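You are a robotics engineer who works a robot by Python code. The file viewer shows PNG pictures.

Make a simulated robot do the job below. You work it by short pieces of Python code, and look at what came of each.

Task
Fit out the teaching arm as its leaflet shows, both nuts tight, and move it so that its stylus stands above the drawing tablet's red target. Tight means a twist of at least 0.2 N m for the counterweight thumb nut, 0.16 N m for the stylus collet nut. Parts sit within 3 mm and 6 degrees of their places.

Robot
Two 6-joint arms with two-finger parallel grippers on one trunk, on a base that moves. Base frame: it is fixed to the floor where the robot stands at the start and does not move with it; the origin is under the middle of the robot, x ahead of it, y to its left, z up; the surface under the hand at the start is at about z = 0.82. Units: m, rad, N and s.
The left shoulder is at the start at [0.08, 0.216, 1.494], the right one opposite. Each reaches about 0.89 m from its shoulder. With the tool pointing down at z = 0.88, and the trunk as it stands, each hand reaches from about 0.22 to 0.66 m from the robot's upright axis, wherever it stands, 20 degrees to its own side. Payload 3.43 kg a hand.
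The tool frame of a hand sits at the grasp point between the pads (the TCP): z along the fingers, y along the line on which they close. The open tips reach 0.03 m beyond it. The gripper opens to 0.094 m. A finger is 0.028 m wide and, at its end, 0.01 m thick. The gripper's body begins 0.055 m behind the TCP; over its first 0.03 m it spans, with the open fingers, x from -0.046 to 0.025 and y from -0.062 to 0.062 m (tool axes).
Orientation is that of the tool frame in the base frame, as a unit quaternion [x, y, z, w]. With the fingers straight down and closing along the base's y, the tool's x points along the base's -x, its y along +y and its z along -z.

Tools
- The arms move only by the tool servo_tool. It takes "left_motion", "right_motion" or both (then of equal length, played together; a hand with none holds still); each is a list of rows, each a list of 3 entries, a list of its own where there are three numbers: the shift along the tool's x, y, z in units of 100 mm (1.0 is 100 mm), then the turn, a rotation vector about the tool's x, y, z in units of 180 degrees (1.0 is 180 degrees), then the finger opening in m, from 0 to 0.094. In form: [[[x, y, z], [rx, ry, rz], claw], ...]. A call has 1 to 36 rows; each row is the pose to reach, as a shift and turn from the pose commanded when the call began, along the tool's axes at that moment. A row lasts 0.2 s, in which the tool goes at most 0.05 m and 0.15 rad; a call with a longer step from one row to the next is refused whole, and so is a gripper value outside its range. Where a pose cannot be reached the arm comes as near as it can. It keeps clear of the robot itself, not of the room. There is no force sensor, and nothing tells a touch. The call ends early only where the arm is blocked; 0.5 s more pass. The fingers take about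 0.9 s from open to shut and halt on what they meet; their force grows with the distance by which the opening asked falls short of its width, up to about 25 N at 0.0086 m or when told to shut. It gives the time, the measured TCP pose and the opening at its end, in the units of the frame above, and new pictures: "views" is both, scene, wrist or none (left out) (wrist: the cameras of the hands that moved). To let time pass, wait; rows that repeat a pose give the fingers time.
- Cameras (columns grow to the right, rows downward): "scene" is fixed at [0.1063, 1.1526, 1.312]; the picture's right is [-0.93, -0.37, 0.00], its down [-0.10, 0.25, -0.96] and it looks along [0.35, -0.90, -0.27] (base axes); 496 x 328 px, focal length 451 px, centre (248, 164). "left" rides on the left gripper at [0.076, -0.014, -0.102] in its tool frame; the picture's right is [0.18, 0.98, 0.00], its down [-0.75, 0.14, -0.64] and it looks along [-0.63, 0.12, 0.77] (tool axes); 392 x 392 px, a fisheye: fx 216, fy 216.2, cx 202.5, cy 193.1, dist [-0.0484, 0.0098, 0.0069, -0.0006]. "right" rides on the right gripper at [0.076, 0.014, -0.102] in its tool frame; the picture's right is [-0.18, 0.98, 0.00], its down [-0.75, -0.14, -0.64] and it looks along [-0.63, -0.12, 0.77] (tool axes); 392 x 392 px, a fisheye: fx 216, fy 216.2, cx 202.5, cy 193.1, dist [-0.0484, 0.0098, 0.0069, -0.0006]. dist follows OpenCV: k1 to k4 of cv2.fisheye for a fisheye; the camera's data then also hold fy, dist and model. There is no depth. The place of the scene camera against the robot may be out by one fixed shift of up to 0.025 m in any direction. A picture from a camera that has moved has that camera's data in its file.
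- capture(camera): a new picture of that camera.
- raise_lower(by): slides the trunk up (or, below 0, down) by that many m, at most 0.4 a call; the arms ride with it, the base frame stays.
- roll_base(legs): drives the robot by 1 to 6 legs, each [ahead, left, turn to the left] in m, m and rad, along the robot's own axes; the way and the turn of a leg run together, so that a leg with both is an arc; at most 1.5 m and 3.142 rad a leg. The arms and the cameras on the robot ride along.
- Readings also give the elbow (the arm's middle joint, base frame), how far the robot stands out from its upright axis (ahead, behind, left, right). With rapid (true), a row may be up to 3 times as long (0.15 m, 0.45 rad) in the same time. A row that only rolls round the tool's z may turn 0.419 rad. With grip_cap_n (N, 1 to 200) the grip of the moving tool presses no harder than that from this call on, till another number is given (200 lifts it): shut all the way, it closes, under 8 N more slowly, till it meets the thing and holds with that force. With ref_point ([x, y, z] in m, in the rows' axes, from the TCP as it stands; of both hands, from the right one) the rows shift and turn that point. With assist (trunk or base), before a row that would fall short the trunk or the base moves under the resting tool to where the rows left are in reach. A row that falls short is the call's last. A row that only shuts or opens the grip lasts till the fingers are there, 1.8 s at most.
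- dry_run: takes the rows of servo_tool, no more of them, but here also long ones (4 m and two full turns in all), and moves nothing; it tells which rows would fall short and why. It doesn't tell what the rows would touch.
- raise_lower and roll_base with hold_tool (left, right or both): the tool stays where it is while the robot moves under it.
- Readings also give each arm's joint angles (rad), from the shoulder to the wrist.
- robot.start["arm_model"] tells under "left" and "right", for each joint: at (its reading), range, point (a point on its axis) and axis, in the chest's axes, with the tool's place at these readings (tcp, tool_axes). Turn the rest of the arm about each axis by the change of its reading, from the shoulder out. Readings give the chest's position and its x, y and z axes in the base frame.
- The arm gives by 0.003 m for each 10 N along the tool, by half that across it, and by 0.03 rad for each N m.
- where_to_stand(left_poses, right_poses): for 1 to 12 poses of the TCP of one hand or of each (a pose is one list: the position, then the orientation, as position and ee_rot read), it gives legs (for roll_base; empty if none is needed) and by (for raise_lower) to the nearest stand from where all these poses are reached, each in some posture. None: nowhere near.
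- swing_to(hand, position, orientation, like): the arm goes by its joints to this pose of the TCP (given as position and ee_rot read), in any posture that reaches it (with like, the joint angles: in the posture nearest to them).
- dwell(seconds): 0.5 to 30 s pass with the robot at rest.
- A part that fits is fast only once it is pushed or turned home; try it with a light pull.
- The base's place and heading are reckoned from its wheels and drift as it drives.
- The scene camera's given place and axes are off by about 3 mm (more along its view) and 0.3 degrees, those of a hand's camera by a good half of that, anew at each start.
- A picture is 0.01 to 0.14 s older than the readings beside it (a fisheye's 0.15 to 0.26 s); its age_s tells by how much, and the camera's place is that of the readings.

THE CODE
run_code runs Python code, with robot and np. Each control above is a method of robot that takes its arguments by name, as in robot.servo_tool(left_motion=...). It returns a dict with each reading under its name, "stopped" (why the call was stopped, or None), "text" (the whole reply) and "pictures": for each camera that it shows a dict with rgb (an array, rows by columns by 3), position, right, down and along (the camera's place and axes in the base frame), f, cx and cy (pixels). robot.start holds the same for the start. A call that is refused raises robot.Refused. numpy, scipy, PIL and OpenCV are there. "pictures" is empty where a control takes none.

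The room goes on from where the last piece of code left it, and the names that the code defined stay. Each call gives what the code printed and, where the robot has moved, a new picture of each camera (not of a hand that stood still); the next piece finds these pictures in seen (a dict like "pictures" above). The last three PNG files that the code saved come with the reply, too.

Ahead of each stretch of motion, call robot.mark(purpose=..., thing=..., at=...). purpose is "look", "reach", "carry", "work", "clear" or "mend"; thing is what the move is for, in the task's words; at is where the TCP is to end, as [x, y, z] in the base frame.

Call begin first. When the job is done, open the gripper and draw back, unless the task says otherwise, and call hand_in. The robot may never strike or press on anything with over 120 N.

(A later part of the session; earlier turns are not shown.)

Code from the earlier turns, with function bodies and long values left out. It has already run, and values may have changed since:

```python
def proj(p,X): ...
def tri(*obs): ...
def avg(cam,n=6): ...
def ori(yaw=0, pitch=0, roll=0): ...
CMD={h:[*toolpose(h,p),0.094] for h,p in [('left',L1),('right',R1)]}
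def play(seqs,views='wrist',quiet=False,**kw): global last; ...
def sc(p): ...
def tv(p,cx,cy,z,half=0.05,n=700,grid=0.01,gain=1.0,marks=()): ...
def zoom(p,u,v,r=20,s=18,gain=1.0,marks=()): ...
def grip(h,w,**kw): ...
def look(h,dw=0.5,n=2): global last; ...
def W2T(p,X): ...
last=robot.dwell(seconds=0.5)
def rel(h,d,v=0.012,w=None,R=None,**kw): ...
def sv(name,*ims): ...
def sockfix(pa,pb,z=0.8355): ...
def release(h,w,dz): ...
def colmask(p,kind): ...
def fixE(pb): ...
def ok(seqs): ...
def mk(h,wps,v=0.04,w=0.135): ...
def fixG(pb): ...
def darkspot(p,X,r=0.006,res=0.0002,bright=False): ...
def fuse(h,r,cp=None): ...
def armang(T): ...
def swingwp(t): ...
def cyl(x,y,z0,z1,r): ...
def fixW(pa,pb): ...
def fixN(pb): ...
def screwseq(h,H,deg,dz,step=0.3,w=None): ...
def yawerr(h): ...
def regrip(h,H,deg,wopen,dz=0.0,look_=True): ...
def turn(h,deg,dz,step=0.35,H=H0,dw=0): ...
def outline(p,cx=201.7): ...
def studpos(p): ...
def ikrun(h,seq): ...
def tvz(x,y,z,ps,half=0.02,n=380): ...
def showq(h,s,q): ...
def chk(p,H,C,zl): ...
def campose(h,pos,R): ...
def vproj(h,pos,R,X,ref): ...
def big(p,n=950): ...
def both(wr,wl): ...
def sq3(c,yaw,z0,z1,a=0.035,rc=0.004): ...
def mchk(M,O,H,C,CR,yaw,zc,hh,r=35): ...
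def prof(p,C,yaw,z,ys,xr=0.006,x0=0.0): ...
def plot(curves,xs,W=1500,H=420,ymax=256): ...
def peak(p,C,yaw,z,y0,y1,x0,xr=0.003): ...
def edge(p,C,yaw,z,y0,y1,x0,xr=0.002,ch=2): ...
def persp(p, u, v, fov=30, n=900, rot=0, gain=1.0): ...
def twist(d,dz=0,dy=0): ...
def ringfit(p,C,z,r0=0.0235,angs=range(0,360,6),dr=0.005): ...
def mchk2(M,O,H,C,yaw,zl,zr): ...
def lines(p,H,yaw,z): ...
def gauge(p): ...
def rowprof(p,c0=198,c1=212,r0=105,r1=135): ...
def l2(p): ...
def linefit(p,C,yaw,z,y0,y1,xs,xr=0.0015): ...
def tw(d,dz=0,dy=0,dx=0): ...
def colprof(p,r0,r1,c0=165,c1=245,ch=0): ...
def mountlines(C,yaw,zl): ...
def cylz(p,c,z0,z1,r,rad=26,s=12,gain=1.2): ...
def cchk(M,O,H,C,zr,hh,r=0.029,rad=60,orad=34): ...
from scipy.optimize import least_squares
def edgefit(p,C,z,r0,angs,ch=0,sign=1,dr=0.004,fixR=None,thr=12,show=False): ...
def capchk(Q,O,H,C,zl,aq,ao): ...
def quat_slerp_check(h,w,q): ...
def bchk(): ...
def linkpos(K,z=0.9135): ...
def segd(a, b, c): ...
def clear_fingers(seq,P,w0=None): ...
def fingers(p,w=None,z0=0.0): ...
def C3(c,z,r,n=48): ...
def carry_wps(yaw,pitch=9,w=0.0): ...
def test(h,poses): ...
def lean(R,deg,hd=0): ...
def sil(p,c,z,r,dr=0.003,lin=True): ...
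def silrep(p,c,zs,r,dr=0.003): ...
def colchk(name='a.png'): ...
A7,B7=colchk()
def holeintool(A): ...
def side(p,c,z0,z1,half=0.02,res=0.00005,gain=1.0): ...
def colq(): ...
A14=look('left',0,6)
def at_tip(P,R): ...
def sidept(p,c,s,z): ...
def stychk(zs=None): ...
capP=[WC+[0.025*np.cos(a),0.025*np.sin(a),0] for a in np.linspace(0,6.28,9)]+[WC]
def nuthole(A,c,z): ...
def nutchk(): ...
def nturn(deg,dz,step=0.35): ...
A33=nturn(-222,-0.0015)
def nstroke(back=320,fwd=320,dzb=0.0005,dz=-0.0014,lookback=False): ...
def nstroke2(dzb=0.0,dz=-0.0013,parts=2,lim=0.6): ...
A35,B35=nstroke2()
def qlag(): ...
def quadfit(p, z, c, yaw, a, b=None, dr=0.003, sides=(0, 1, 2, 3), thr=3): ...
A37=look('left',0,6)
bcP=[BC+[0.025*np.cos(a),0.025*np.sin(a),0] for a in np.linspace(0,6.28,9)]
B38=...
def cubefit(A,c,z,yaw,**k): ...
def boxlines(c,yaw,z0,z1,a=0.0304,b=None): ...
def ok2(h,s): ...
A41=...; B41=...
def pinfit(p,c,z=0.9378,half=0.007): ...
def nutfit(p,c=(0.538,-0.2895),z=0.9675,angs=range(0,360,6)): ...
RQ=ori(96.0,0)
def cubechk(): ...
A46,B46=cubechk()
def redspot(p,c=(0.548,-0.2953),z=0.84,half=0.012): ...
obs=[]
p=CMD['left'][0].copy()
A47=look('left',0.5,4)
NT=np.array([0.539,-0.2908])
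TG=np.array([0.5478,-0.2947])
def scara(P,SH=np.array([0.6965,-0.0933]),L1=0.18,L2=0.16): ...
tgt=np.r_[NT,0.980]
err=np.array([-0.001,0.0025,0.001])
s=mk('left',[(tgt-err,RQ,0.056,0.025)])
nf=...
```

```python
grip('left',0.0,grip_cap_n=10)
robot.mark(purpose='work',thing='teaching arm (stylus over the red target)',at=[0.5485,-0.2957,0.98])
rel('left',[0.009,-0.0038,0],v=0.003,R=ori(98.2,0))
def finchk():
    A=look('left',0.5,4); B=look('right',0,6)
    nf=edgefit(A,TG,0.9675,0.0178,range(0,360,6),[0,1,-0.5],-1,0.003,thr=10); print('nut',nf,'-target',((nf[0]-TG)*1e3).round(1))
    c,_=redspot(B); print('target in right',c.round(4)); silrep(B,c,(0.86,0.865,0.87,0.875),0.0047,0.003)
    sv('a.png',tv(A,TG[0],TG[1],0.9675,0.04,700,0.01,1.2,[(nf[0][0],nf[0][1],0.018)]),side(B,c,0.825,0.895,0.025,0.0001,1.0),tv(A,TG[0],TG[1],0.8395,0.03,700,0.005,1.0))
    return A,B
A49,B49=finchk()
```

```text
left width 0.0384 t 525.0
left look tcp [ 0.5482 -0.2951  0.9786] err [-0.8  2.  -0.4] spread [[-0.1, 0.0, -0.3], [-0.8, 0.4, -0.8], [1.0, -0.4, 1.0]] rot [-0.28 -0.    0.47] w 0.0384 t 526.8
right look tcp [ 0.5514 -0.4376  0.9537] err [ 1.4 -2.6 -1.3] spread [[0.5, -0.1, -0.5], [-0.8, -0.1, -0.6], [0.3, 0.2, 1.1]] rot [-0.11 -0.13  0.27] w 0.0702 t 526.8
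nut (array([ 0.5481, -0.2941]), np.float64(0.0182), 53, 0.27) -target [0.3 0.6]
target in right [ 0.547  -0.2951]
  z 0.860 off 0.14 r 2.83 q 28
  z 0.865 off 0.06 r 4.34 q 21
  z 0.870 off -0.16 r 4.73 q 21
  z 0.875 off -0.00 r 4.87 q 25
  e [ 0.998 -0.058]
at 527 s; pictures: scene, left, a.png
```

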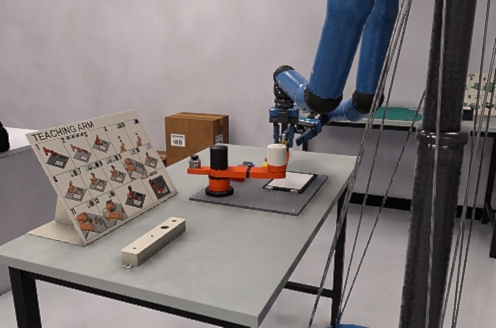

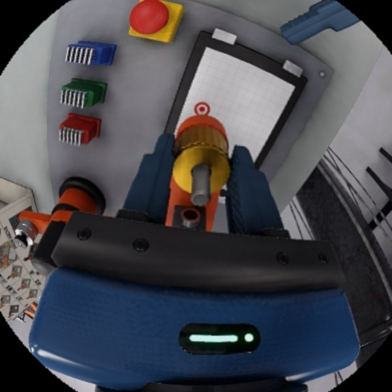

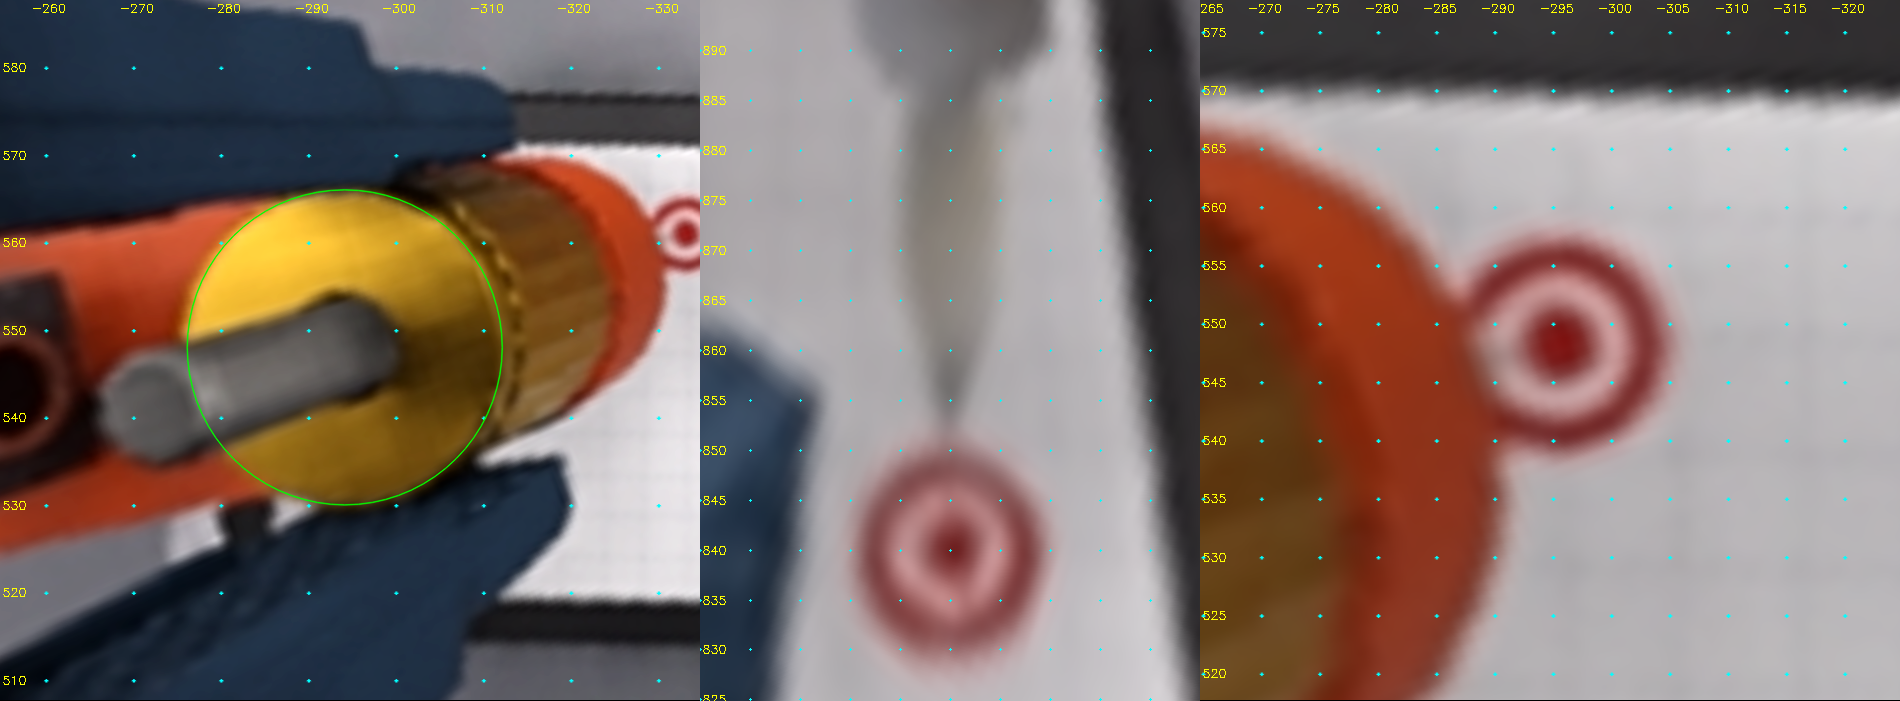

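```python
rel('left',[0.0001,-0.0011,0],v=0.002)
robot.mark(purpose='clear',thing='teaching arm',at=[0.548,-0.296,0.98])
grip('left',0.06,grip_cap_n=200)
A50,B50=finchk()
```

```text
left width 0.0605 t 528.1
left look tcp [ 0.5482 -0.2962  0.9797] err [-0.9  2.   0.7] spread [[0.2, 0.7, -0.7], [-0.7, -0.1, -0.9], [0.5, -0.6, 1.6]] rot [-0.28 -0.07  0.44] w 0.0605 t 528.6
right look tcp [ 0.5513 -0.4374  0.9536] err [ 1.3 -2.4 -1.4] spread [[0.5, -0.0, -0.4], [-0.7, -0.3, -0.7], [0.2, 0.3, 1.1]] rot [-0.13 -0.14  0.25] w 0.0702 t 528.6
nut (array([ 0.5486, -0.2938]), np.float64(0.018), 50, 0.34) -target [0.8 0.9]
target in right [ 0.547  -0.2953]
  z 0.860 off 0.08 r 2.77 q 31
  z 0.865 off 0.20 r 4.30 q 25
  z 0.870 off -0.18 r 4.56 q 24
  z 0.875 off 0.22 r 4.96 q 35
  e [ 0.998 -0.059]
at 529 s; pictures: scene, left, a.png
```

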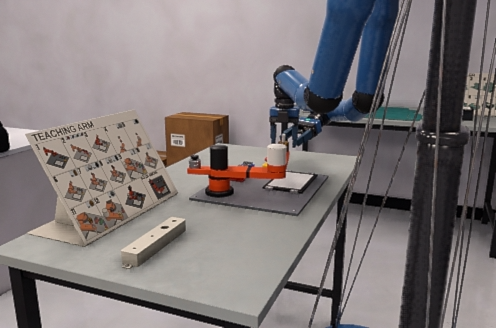

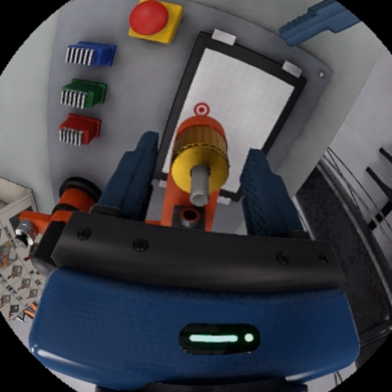

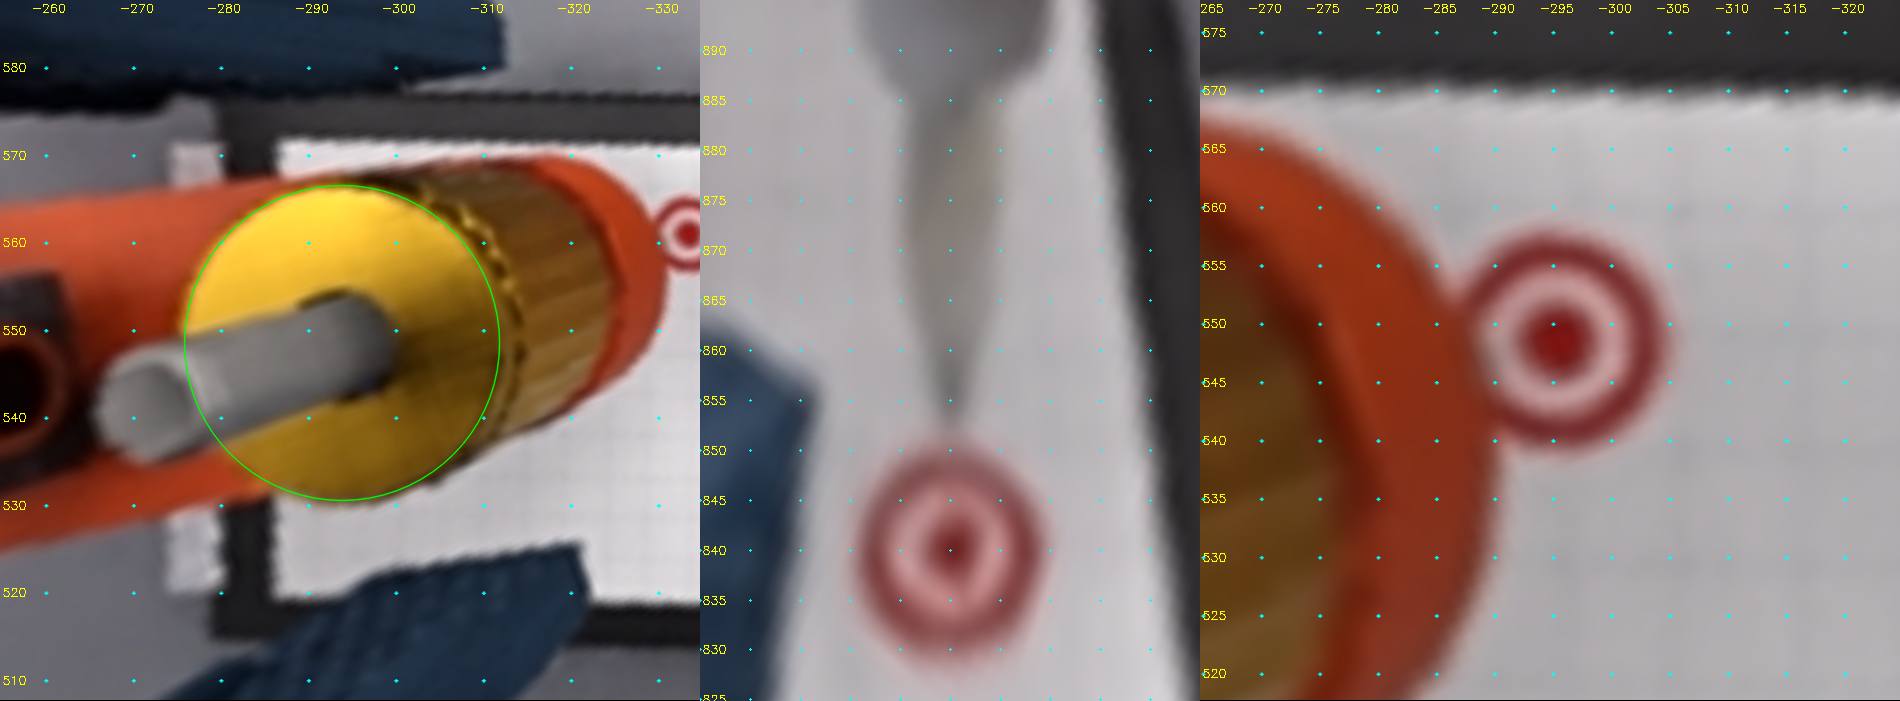

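```python
p,Rl,_=CMD['left']; pr,Rr,_=CMD['right']
wl=[(p+[0,0,0.042],Rl,0.066,0.025),((0.555,-0.25,1.07),lean(Rl,14,-50),0.075),((0.55,-0.10,1.135),lean(ori(85,0),38,-38),0.085)]
wr=[(pr+[-0.01,-0.02,0.03],Rr,0.075,0.025),(pr+[-0.02,-0.055,0.10],lean(Rr,14,-30),0.085)]
sq=both(wr,wl); print(len(sq['left']))
obst=capP+bcP+[np.r_[TG,0.992]]
cl=np.min([clear_fingers(sq['left'],P) for P in obst],0); print(cl.round(3))
print(ok(sq))
```

```text
9
[0.03  0.031 0.032 0.049 0.078 0.069 0.075 0.085 0.09 ]
9 right hand would fall short: row 3, 4, 5, 6, 7, 8, 9 (row 3: joint 5 at its end (1 is at the shoulder); short by 0.01 m and 0.017 rad; the last pose is in reach with the trunk moved by -0.45 m; with assist the robot looks for a place from which the rows are in reach)
False
at 529 s; pictures: scene
```

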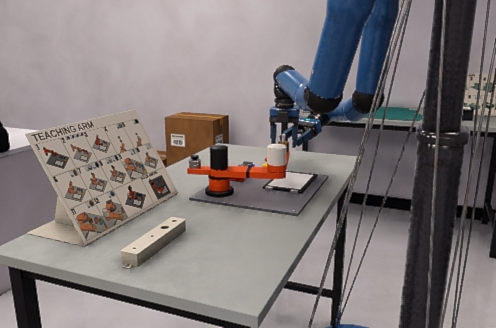

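```python
print((Rr@np.array([0,0,1.])).round(2),last['right_joint angles'])
best=None
for ln,dp in ((20,(0.03,-0.07,0.06)),(28,(0.03,-0.08,0.08)),(35,(0.03,-0.08,0.09))):
    wr=[(pr+np.array(dp),lean(Rr,ln,-25),0.085)]
    sq=both(wr,wl); o=ok(sq); print(ln,dp,len(sq['left']),o)
    if o and best is None: best=(sq,pr+np.array(dp))
if best:
    sq=best[0]
    for a,R,w in sq['right']:
        print(a.round(3),[(a+R@np.array([0,s_*(w/2+0.01),0.03])).round(3).tolist() for s_ in (1,-1)])
```

```text
[ 0.44  0.82 -0.37] [0.955, -0.002, 0.0, 1.403, 1.079, -1.932, 1.213]
20 (0.03, -0.07, 0.06) 9 True
28 (0.03, -0.08, 0.08) 9 True
35 (0.03, -0.08, 0.09) 9 True
[ 0.551 -0.438  0.958] [[0.605, -0.435, 0.947], [0.525, -0.392, 0.946]]
[ 0.555 -0.446  0.965] [[0.609, -0.444, 0.956], [0.528, -0.4, 0.951]]
[ 0.559 -0.456  0.973] [[0.614, -0.454, 0.967], [0.532, -0.41, 0.957]]
[ 0.563 -0.465  0.981] [[0.62, -0.464, 0.977], [0.535, -0.419, 0.963]]
[ 0.567 -0.475  0.989] [[0.625, -0.474, 0.988], [0.539, -0.428, 0.969]]
[ 0.571 -0.484  0.997] [[0.63, -0.484, 0.999], [0.544, -0.438, 0.974]]
[ 0.575 -0.494  1.005] [[0.634, -0.494, 1.01], [0.548, -0.447, 0.98]]
[ 0.579 -0.502  1.012] [[0.638, -0.502, 1.019], [0.552, -0.456, 0.985]]
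[ 0.58  -0.505  1.015] [[0.64, -0.505, 1.023], [0.553, -0.459, 0.987]]
at 529 s; pictures: scene
```

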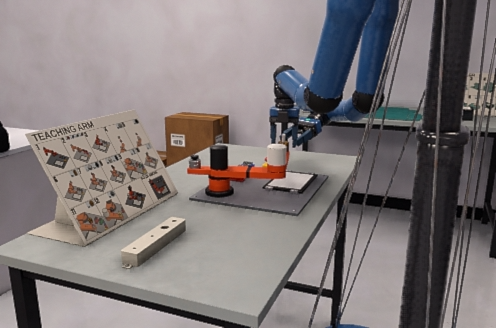

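```python
robot.mark(purpose='clear',thing='teaching arm',at=[0.55,-0.10,1.135])
play(sq,views=None,quiet=True)
last=robot.dwell(seconds=1.5)
A51=look('left',0,6); B51=look('right',0,8); S51=avg('scene',8)
c,_=redspot(B51); print('target in right',c.round(4)); silrep(B51,c,(0.86,0.865,0.87,0.875),0.0047,0.003); silrep(B51,c,(0.94,0.945,0.95),0.0192)
sv('a.png',big(A51),big(B51))
sv('b.png',side(B51,c,0.825,1.0,0.04,0.00022,1.0),zoom(S51,250,178,80,5,1.1))
```

```text
left look tcp [ 0.5483 -0.0988  1.1341] err [-1.7  1.2 -0.9] spread [[0.7, 0.7, 0.8], [-0.5, -0.6, -1.3], [-0.3, -0.1, 0.5]] rot [-0.06 -0.2   0.43] w 0.0854 t 532.4
right look tcp [ 0.5806 -0.5058  1.0117] err [ 0.6 -0.8 -3.3] spread [[0.2, 0.7, -0.2], [-0.3, -0.5, -0.6], [0.1, -0.3, 0.8]] rot [ 0.09 -0.03  0.21] w 0.085 t 532.4
target in right [ 0.5469 -0.2946]
  z 0.860 off -0.11 r 2.70 q 31
  z 0.865 off -0.22 r 3.98 q 23
  z 0.870 off -0.23 r 4.58 q 21
  z 0.875 off -0.04 r 4.62 q 24
  e [ 0.998 -0.068]
  z 0.940 off 0.32 r 18.92 q 19
  z 0.945 off 0.32 r 19.09 q 18
  z 0.950 off 0.30 r 19.04 q 27
  e [ 0.998 -0.068]
at 532 s; pictures: scene, right, left, a.png, b.png
```

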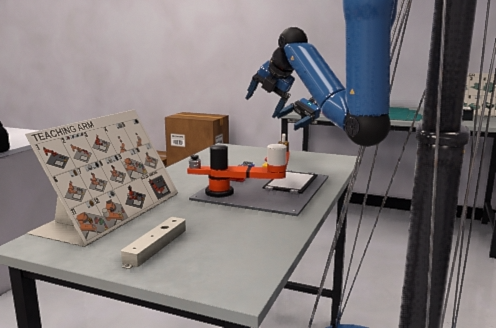

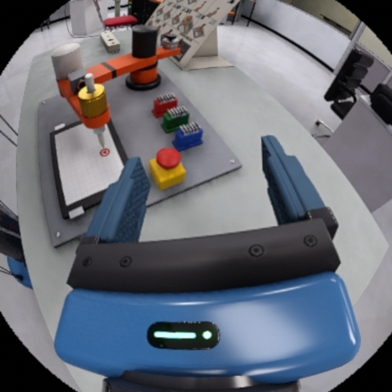

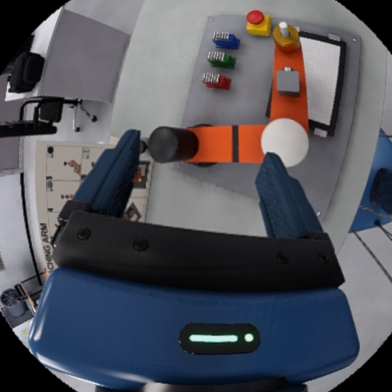

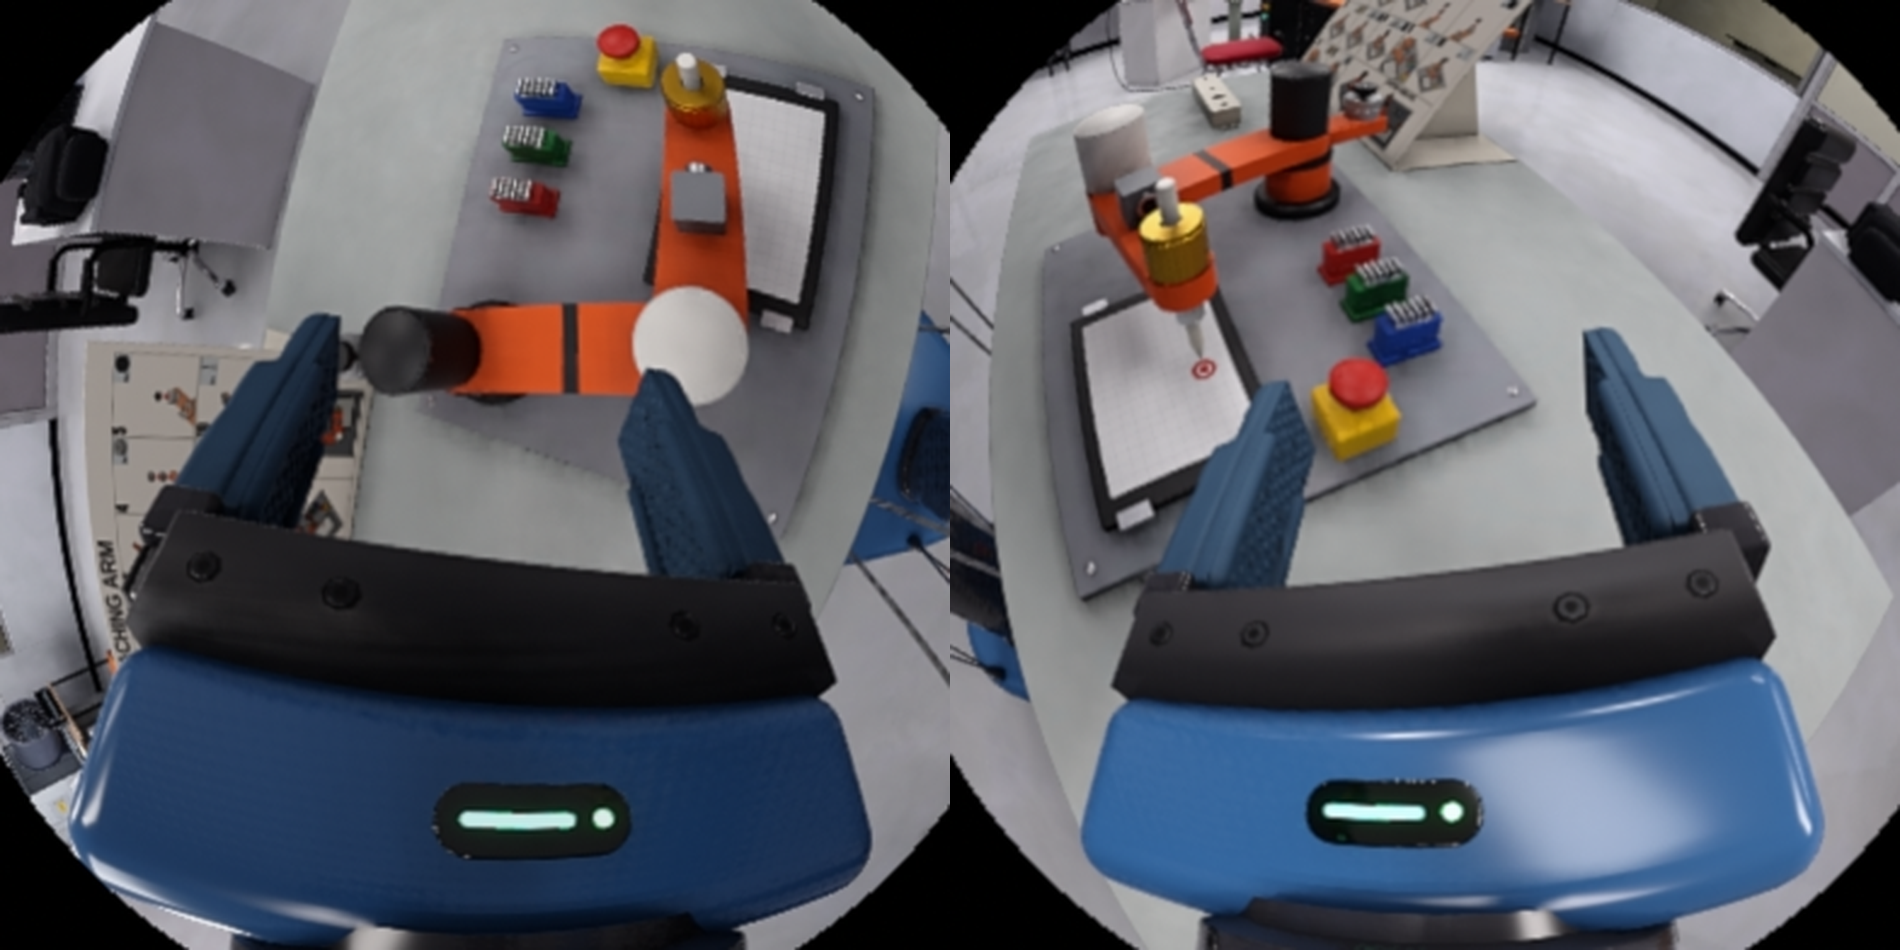

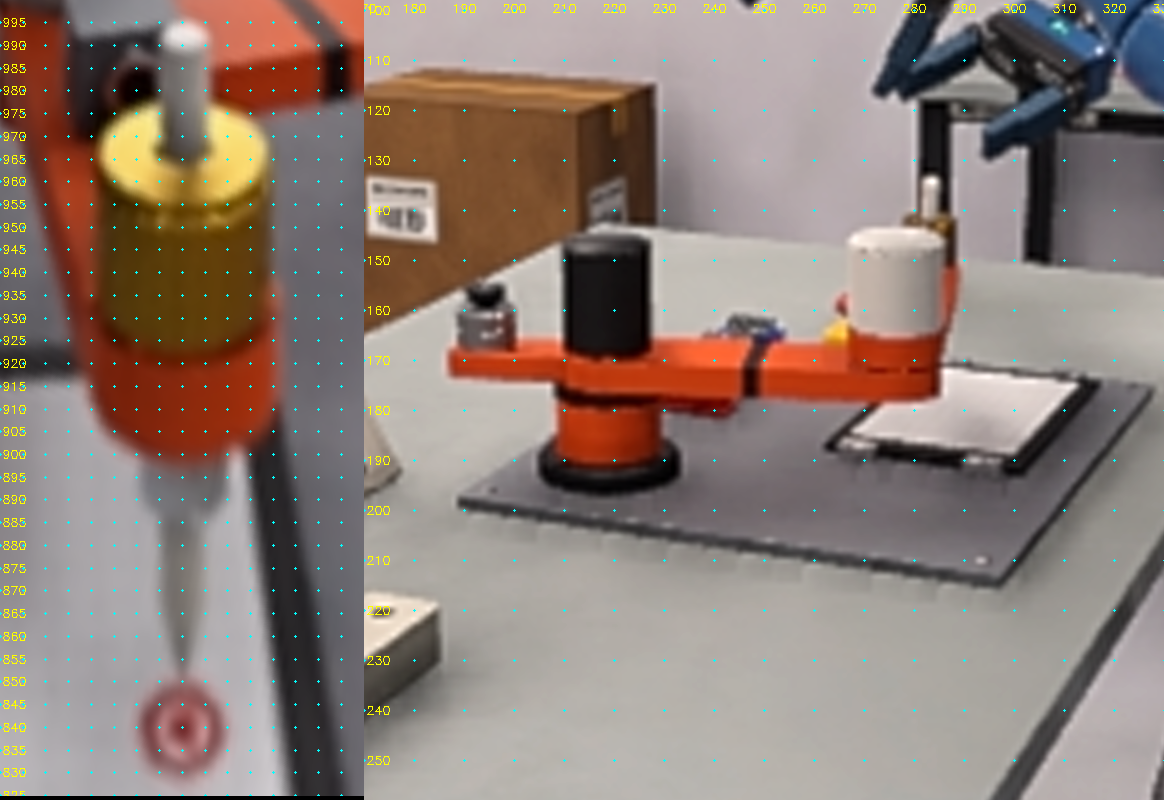

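Request:
hand_in()

```text
Handed in.
```

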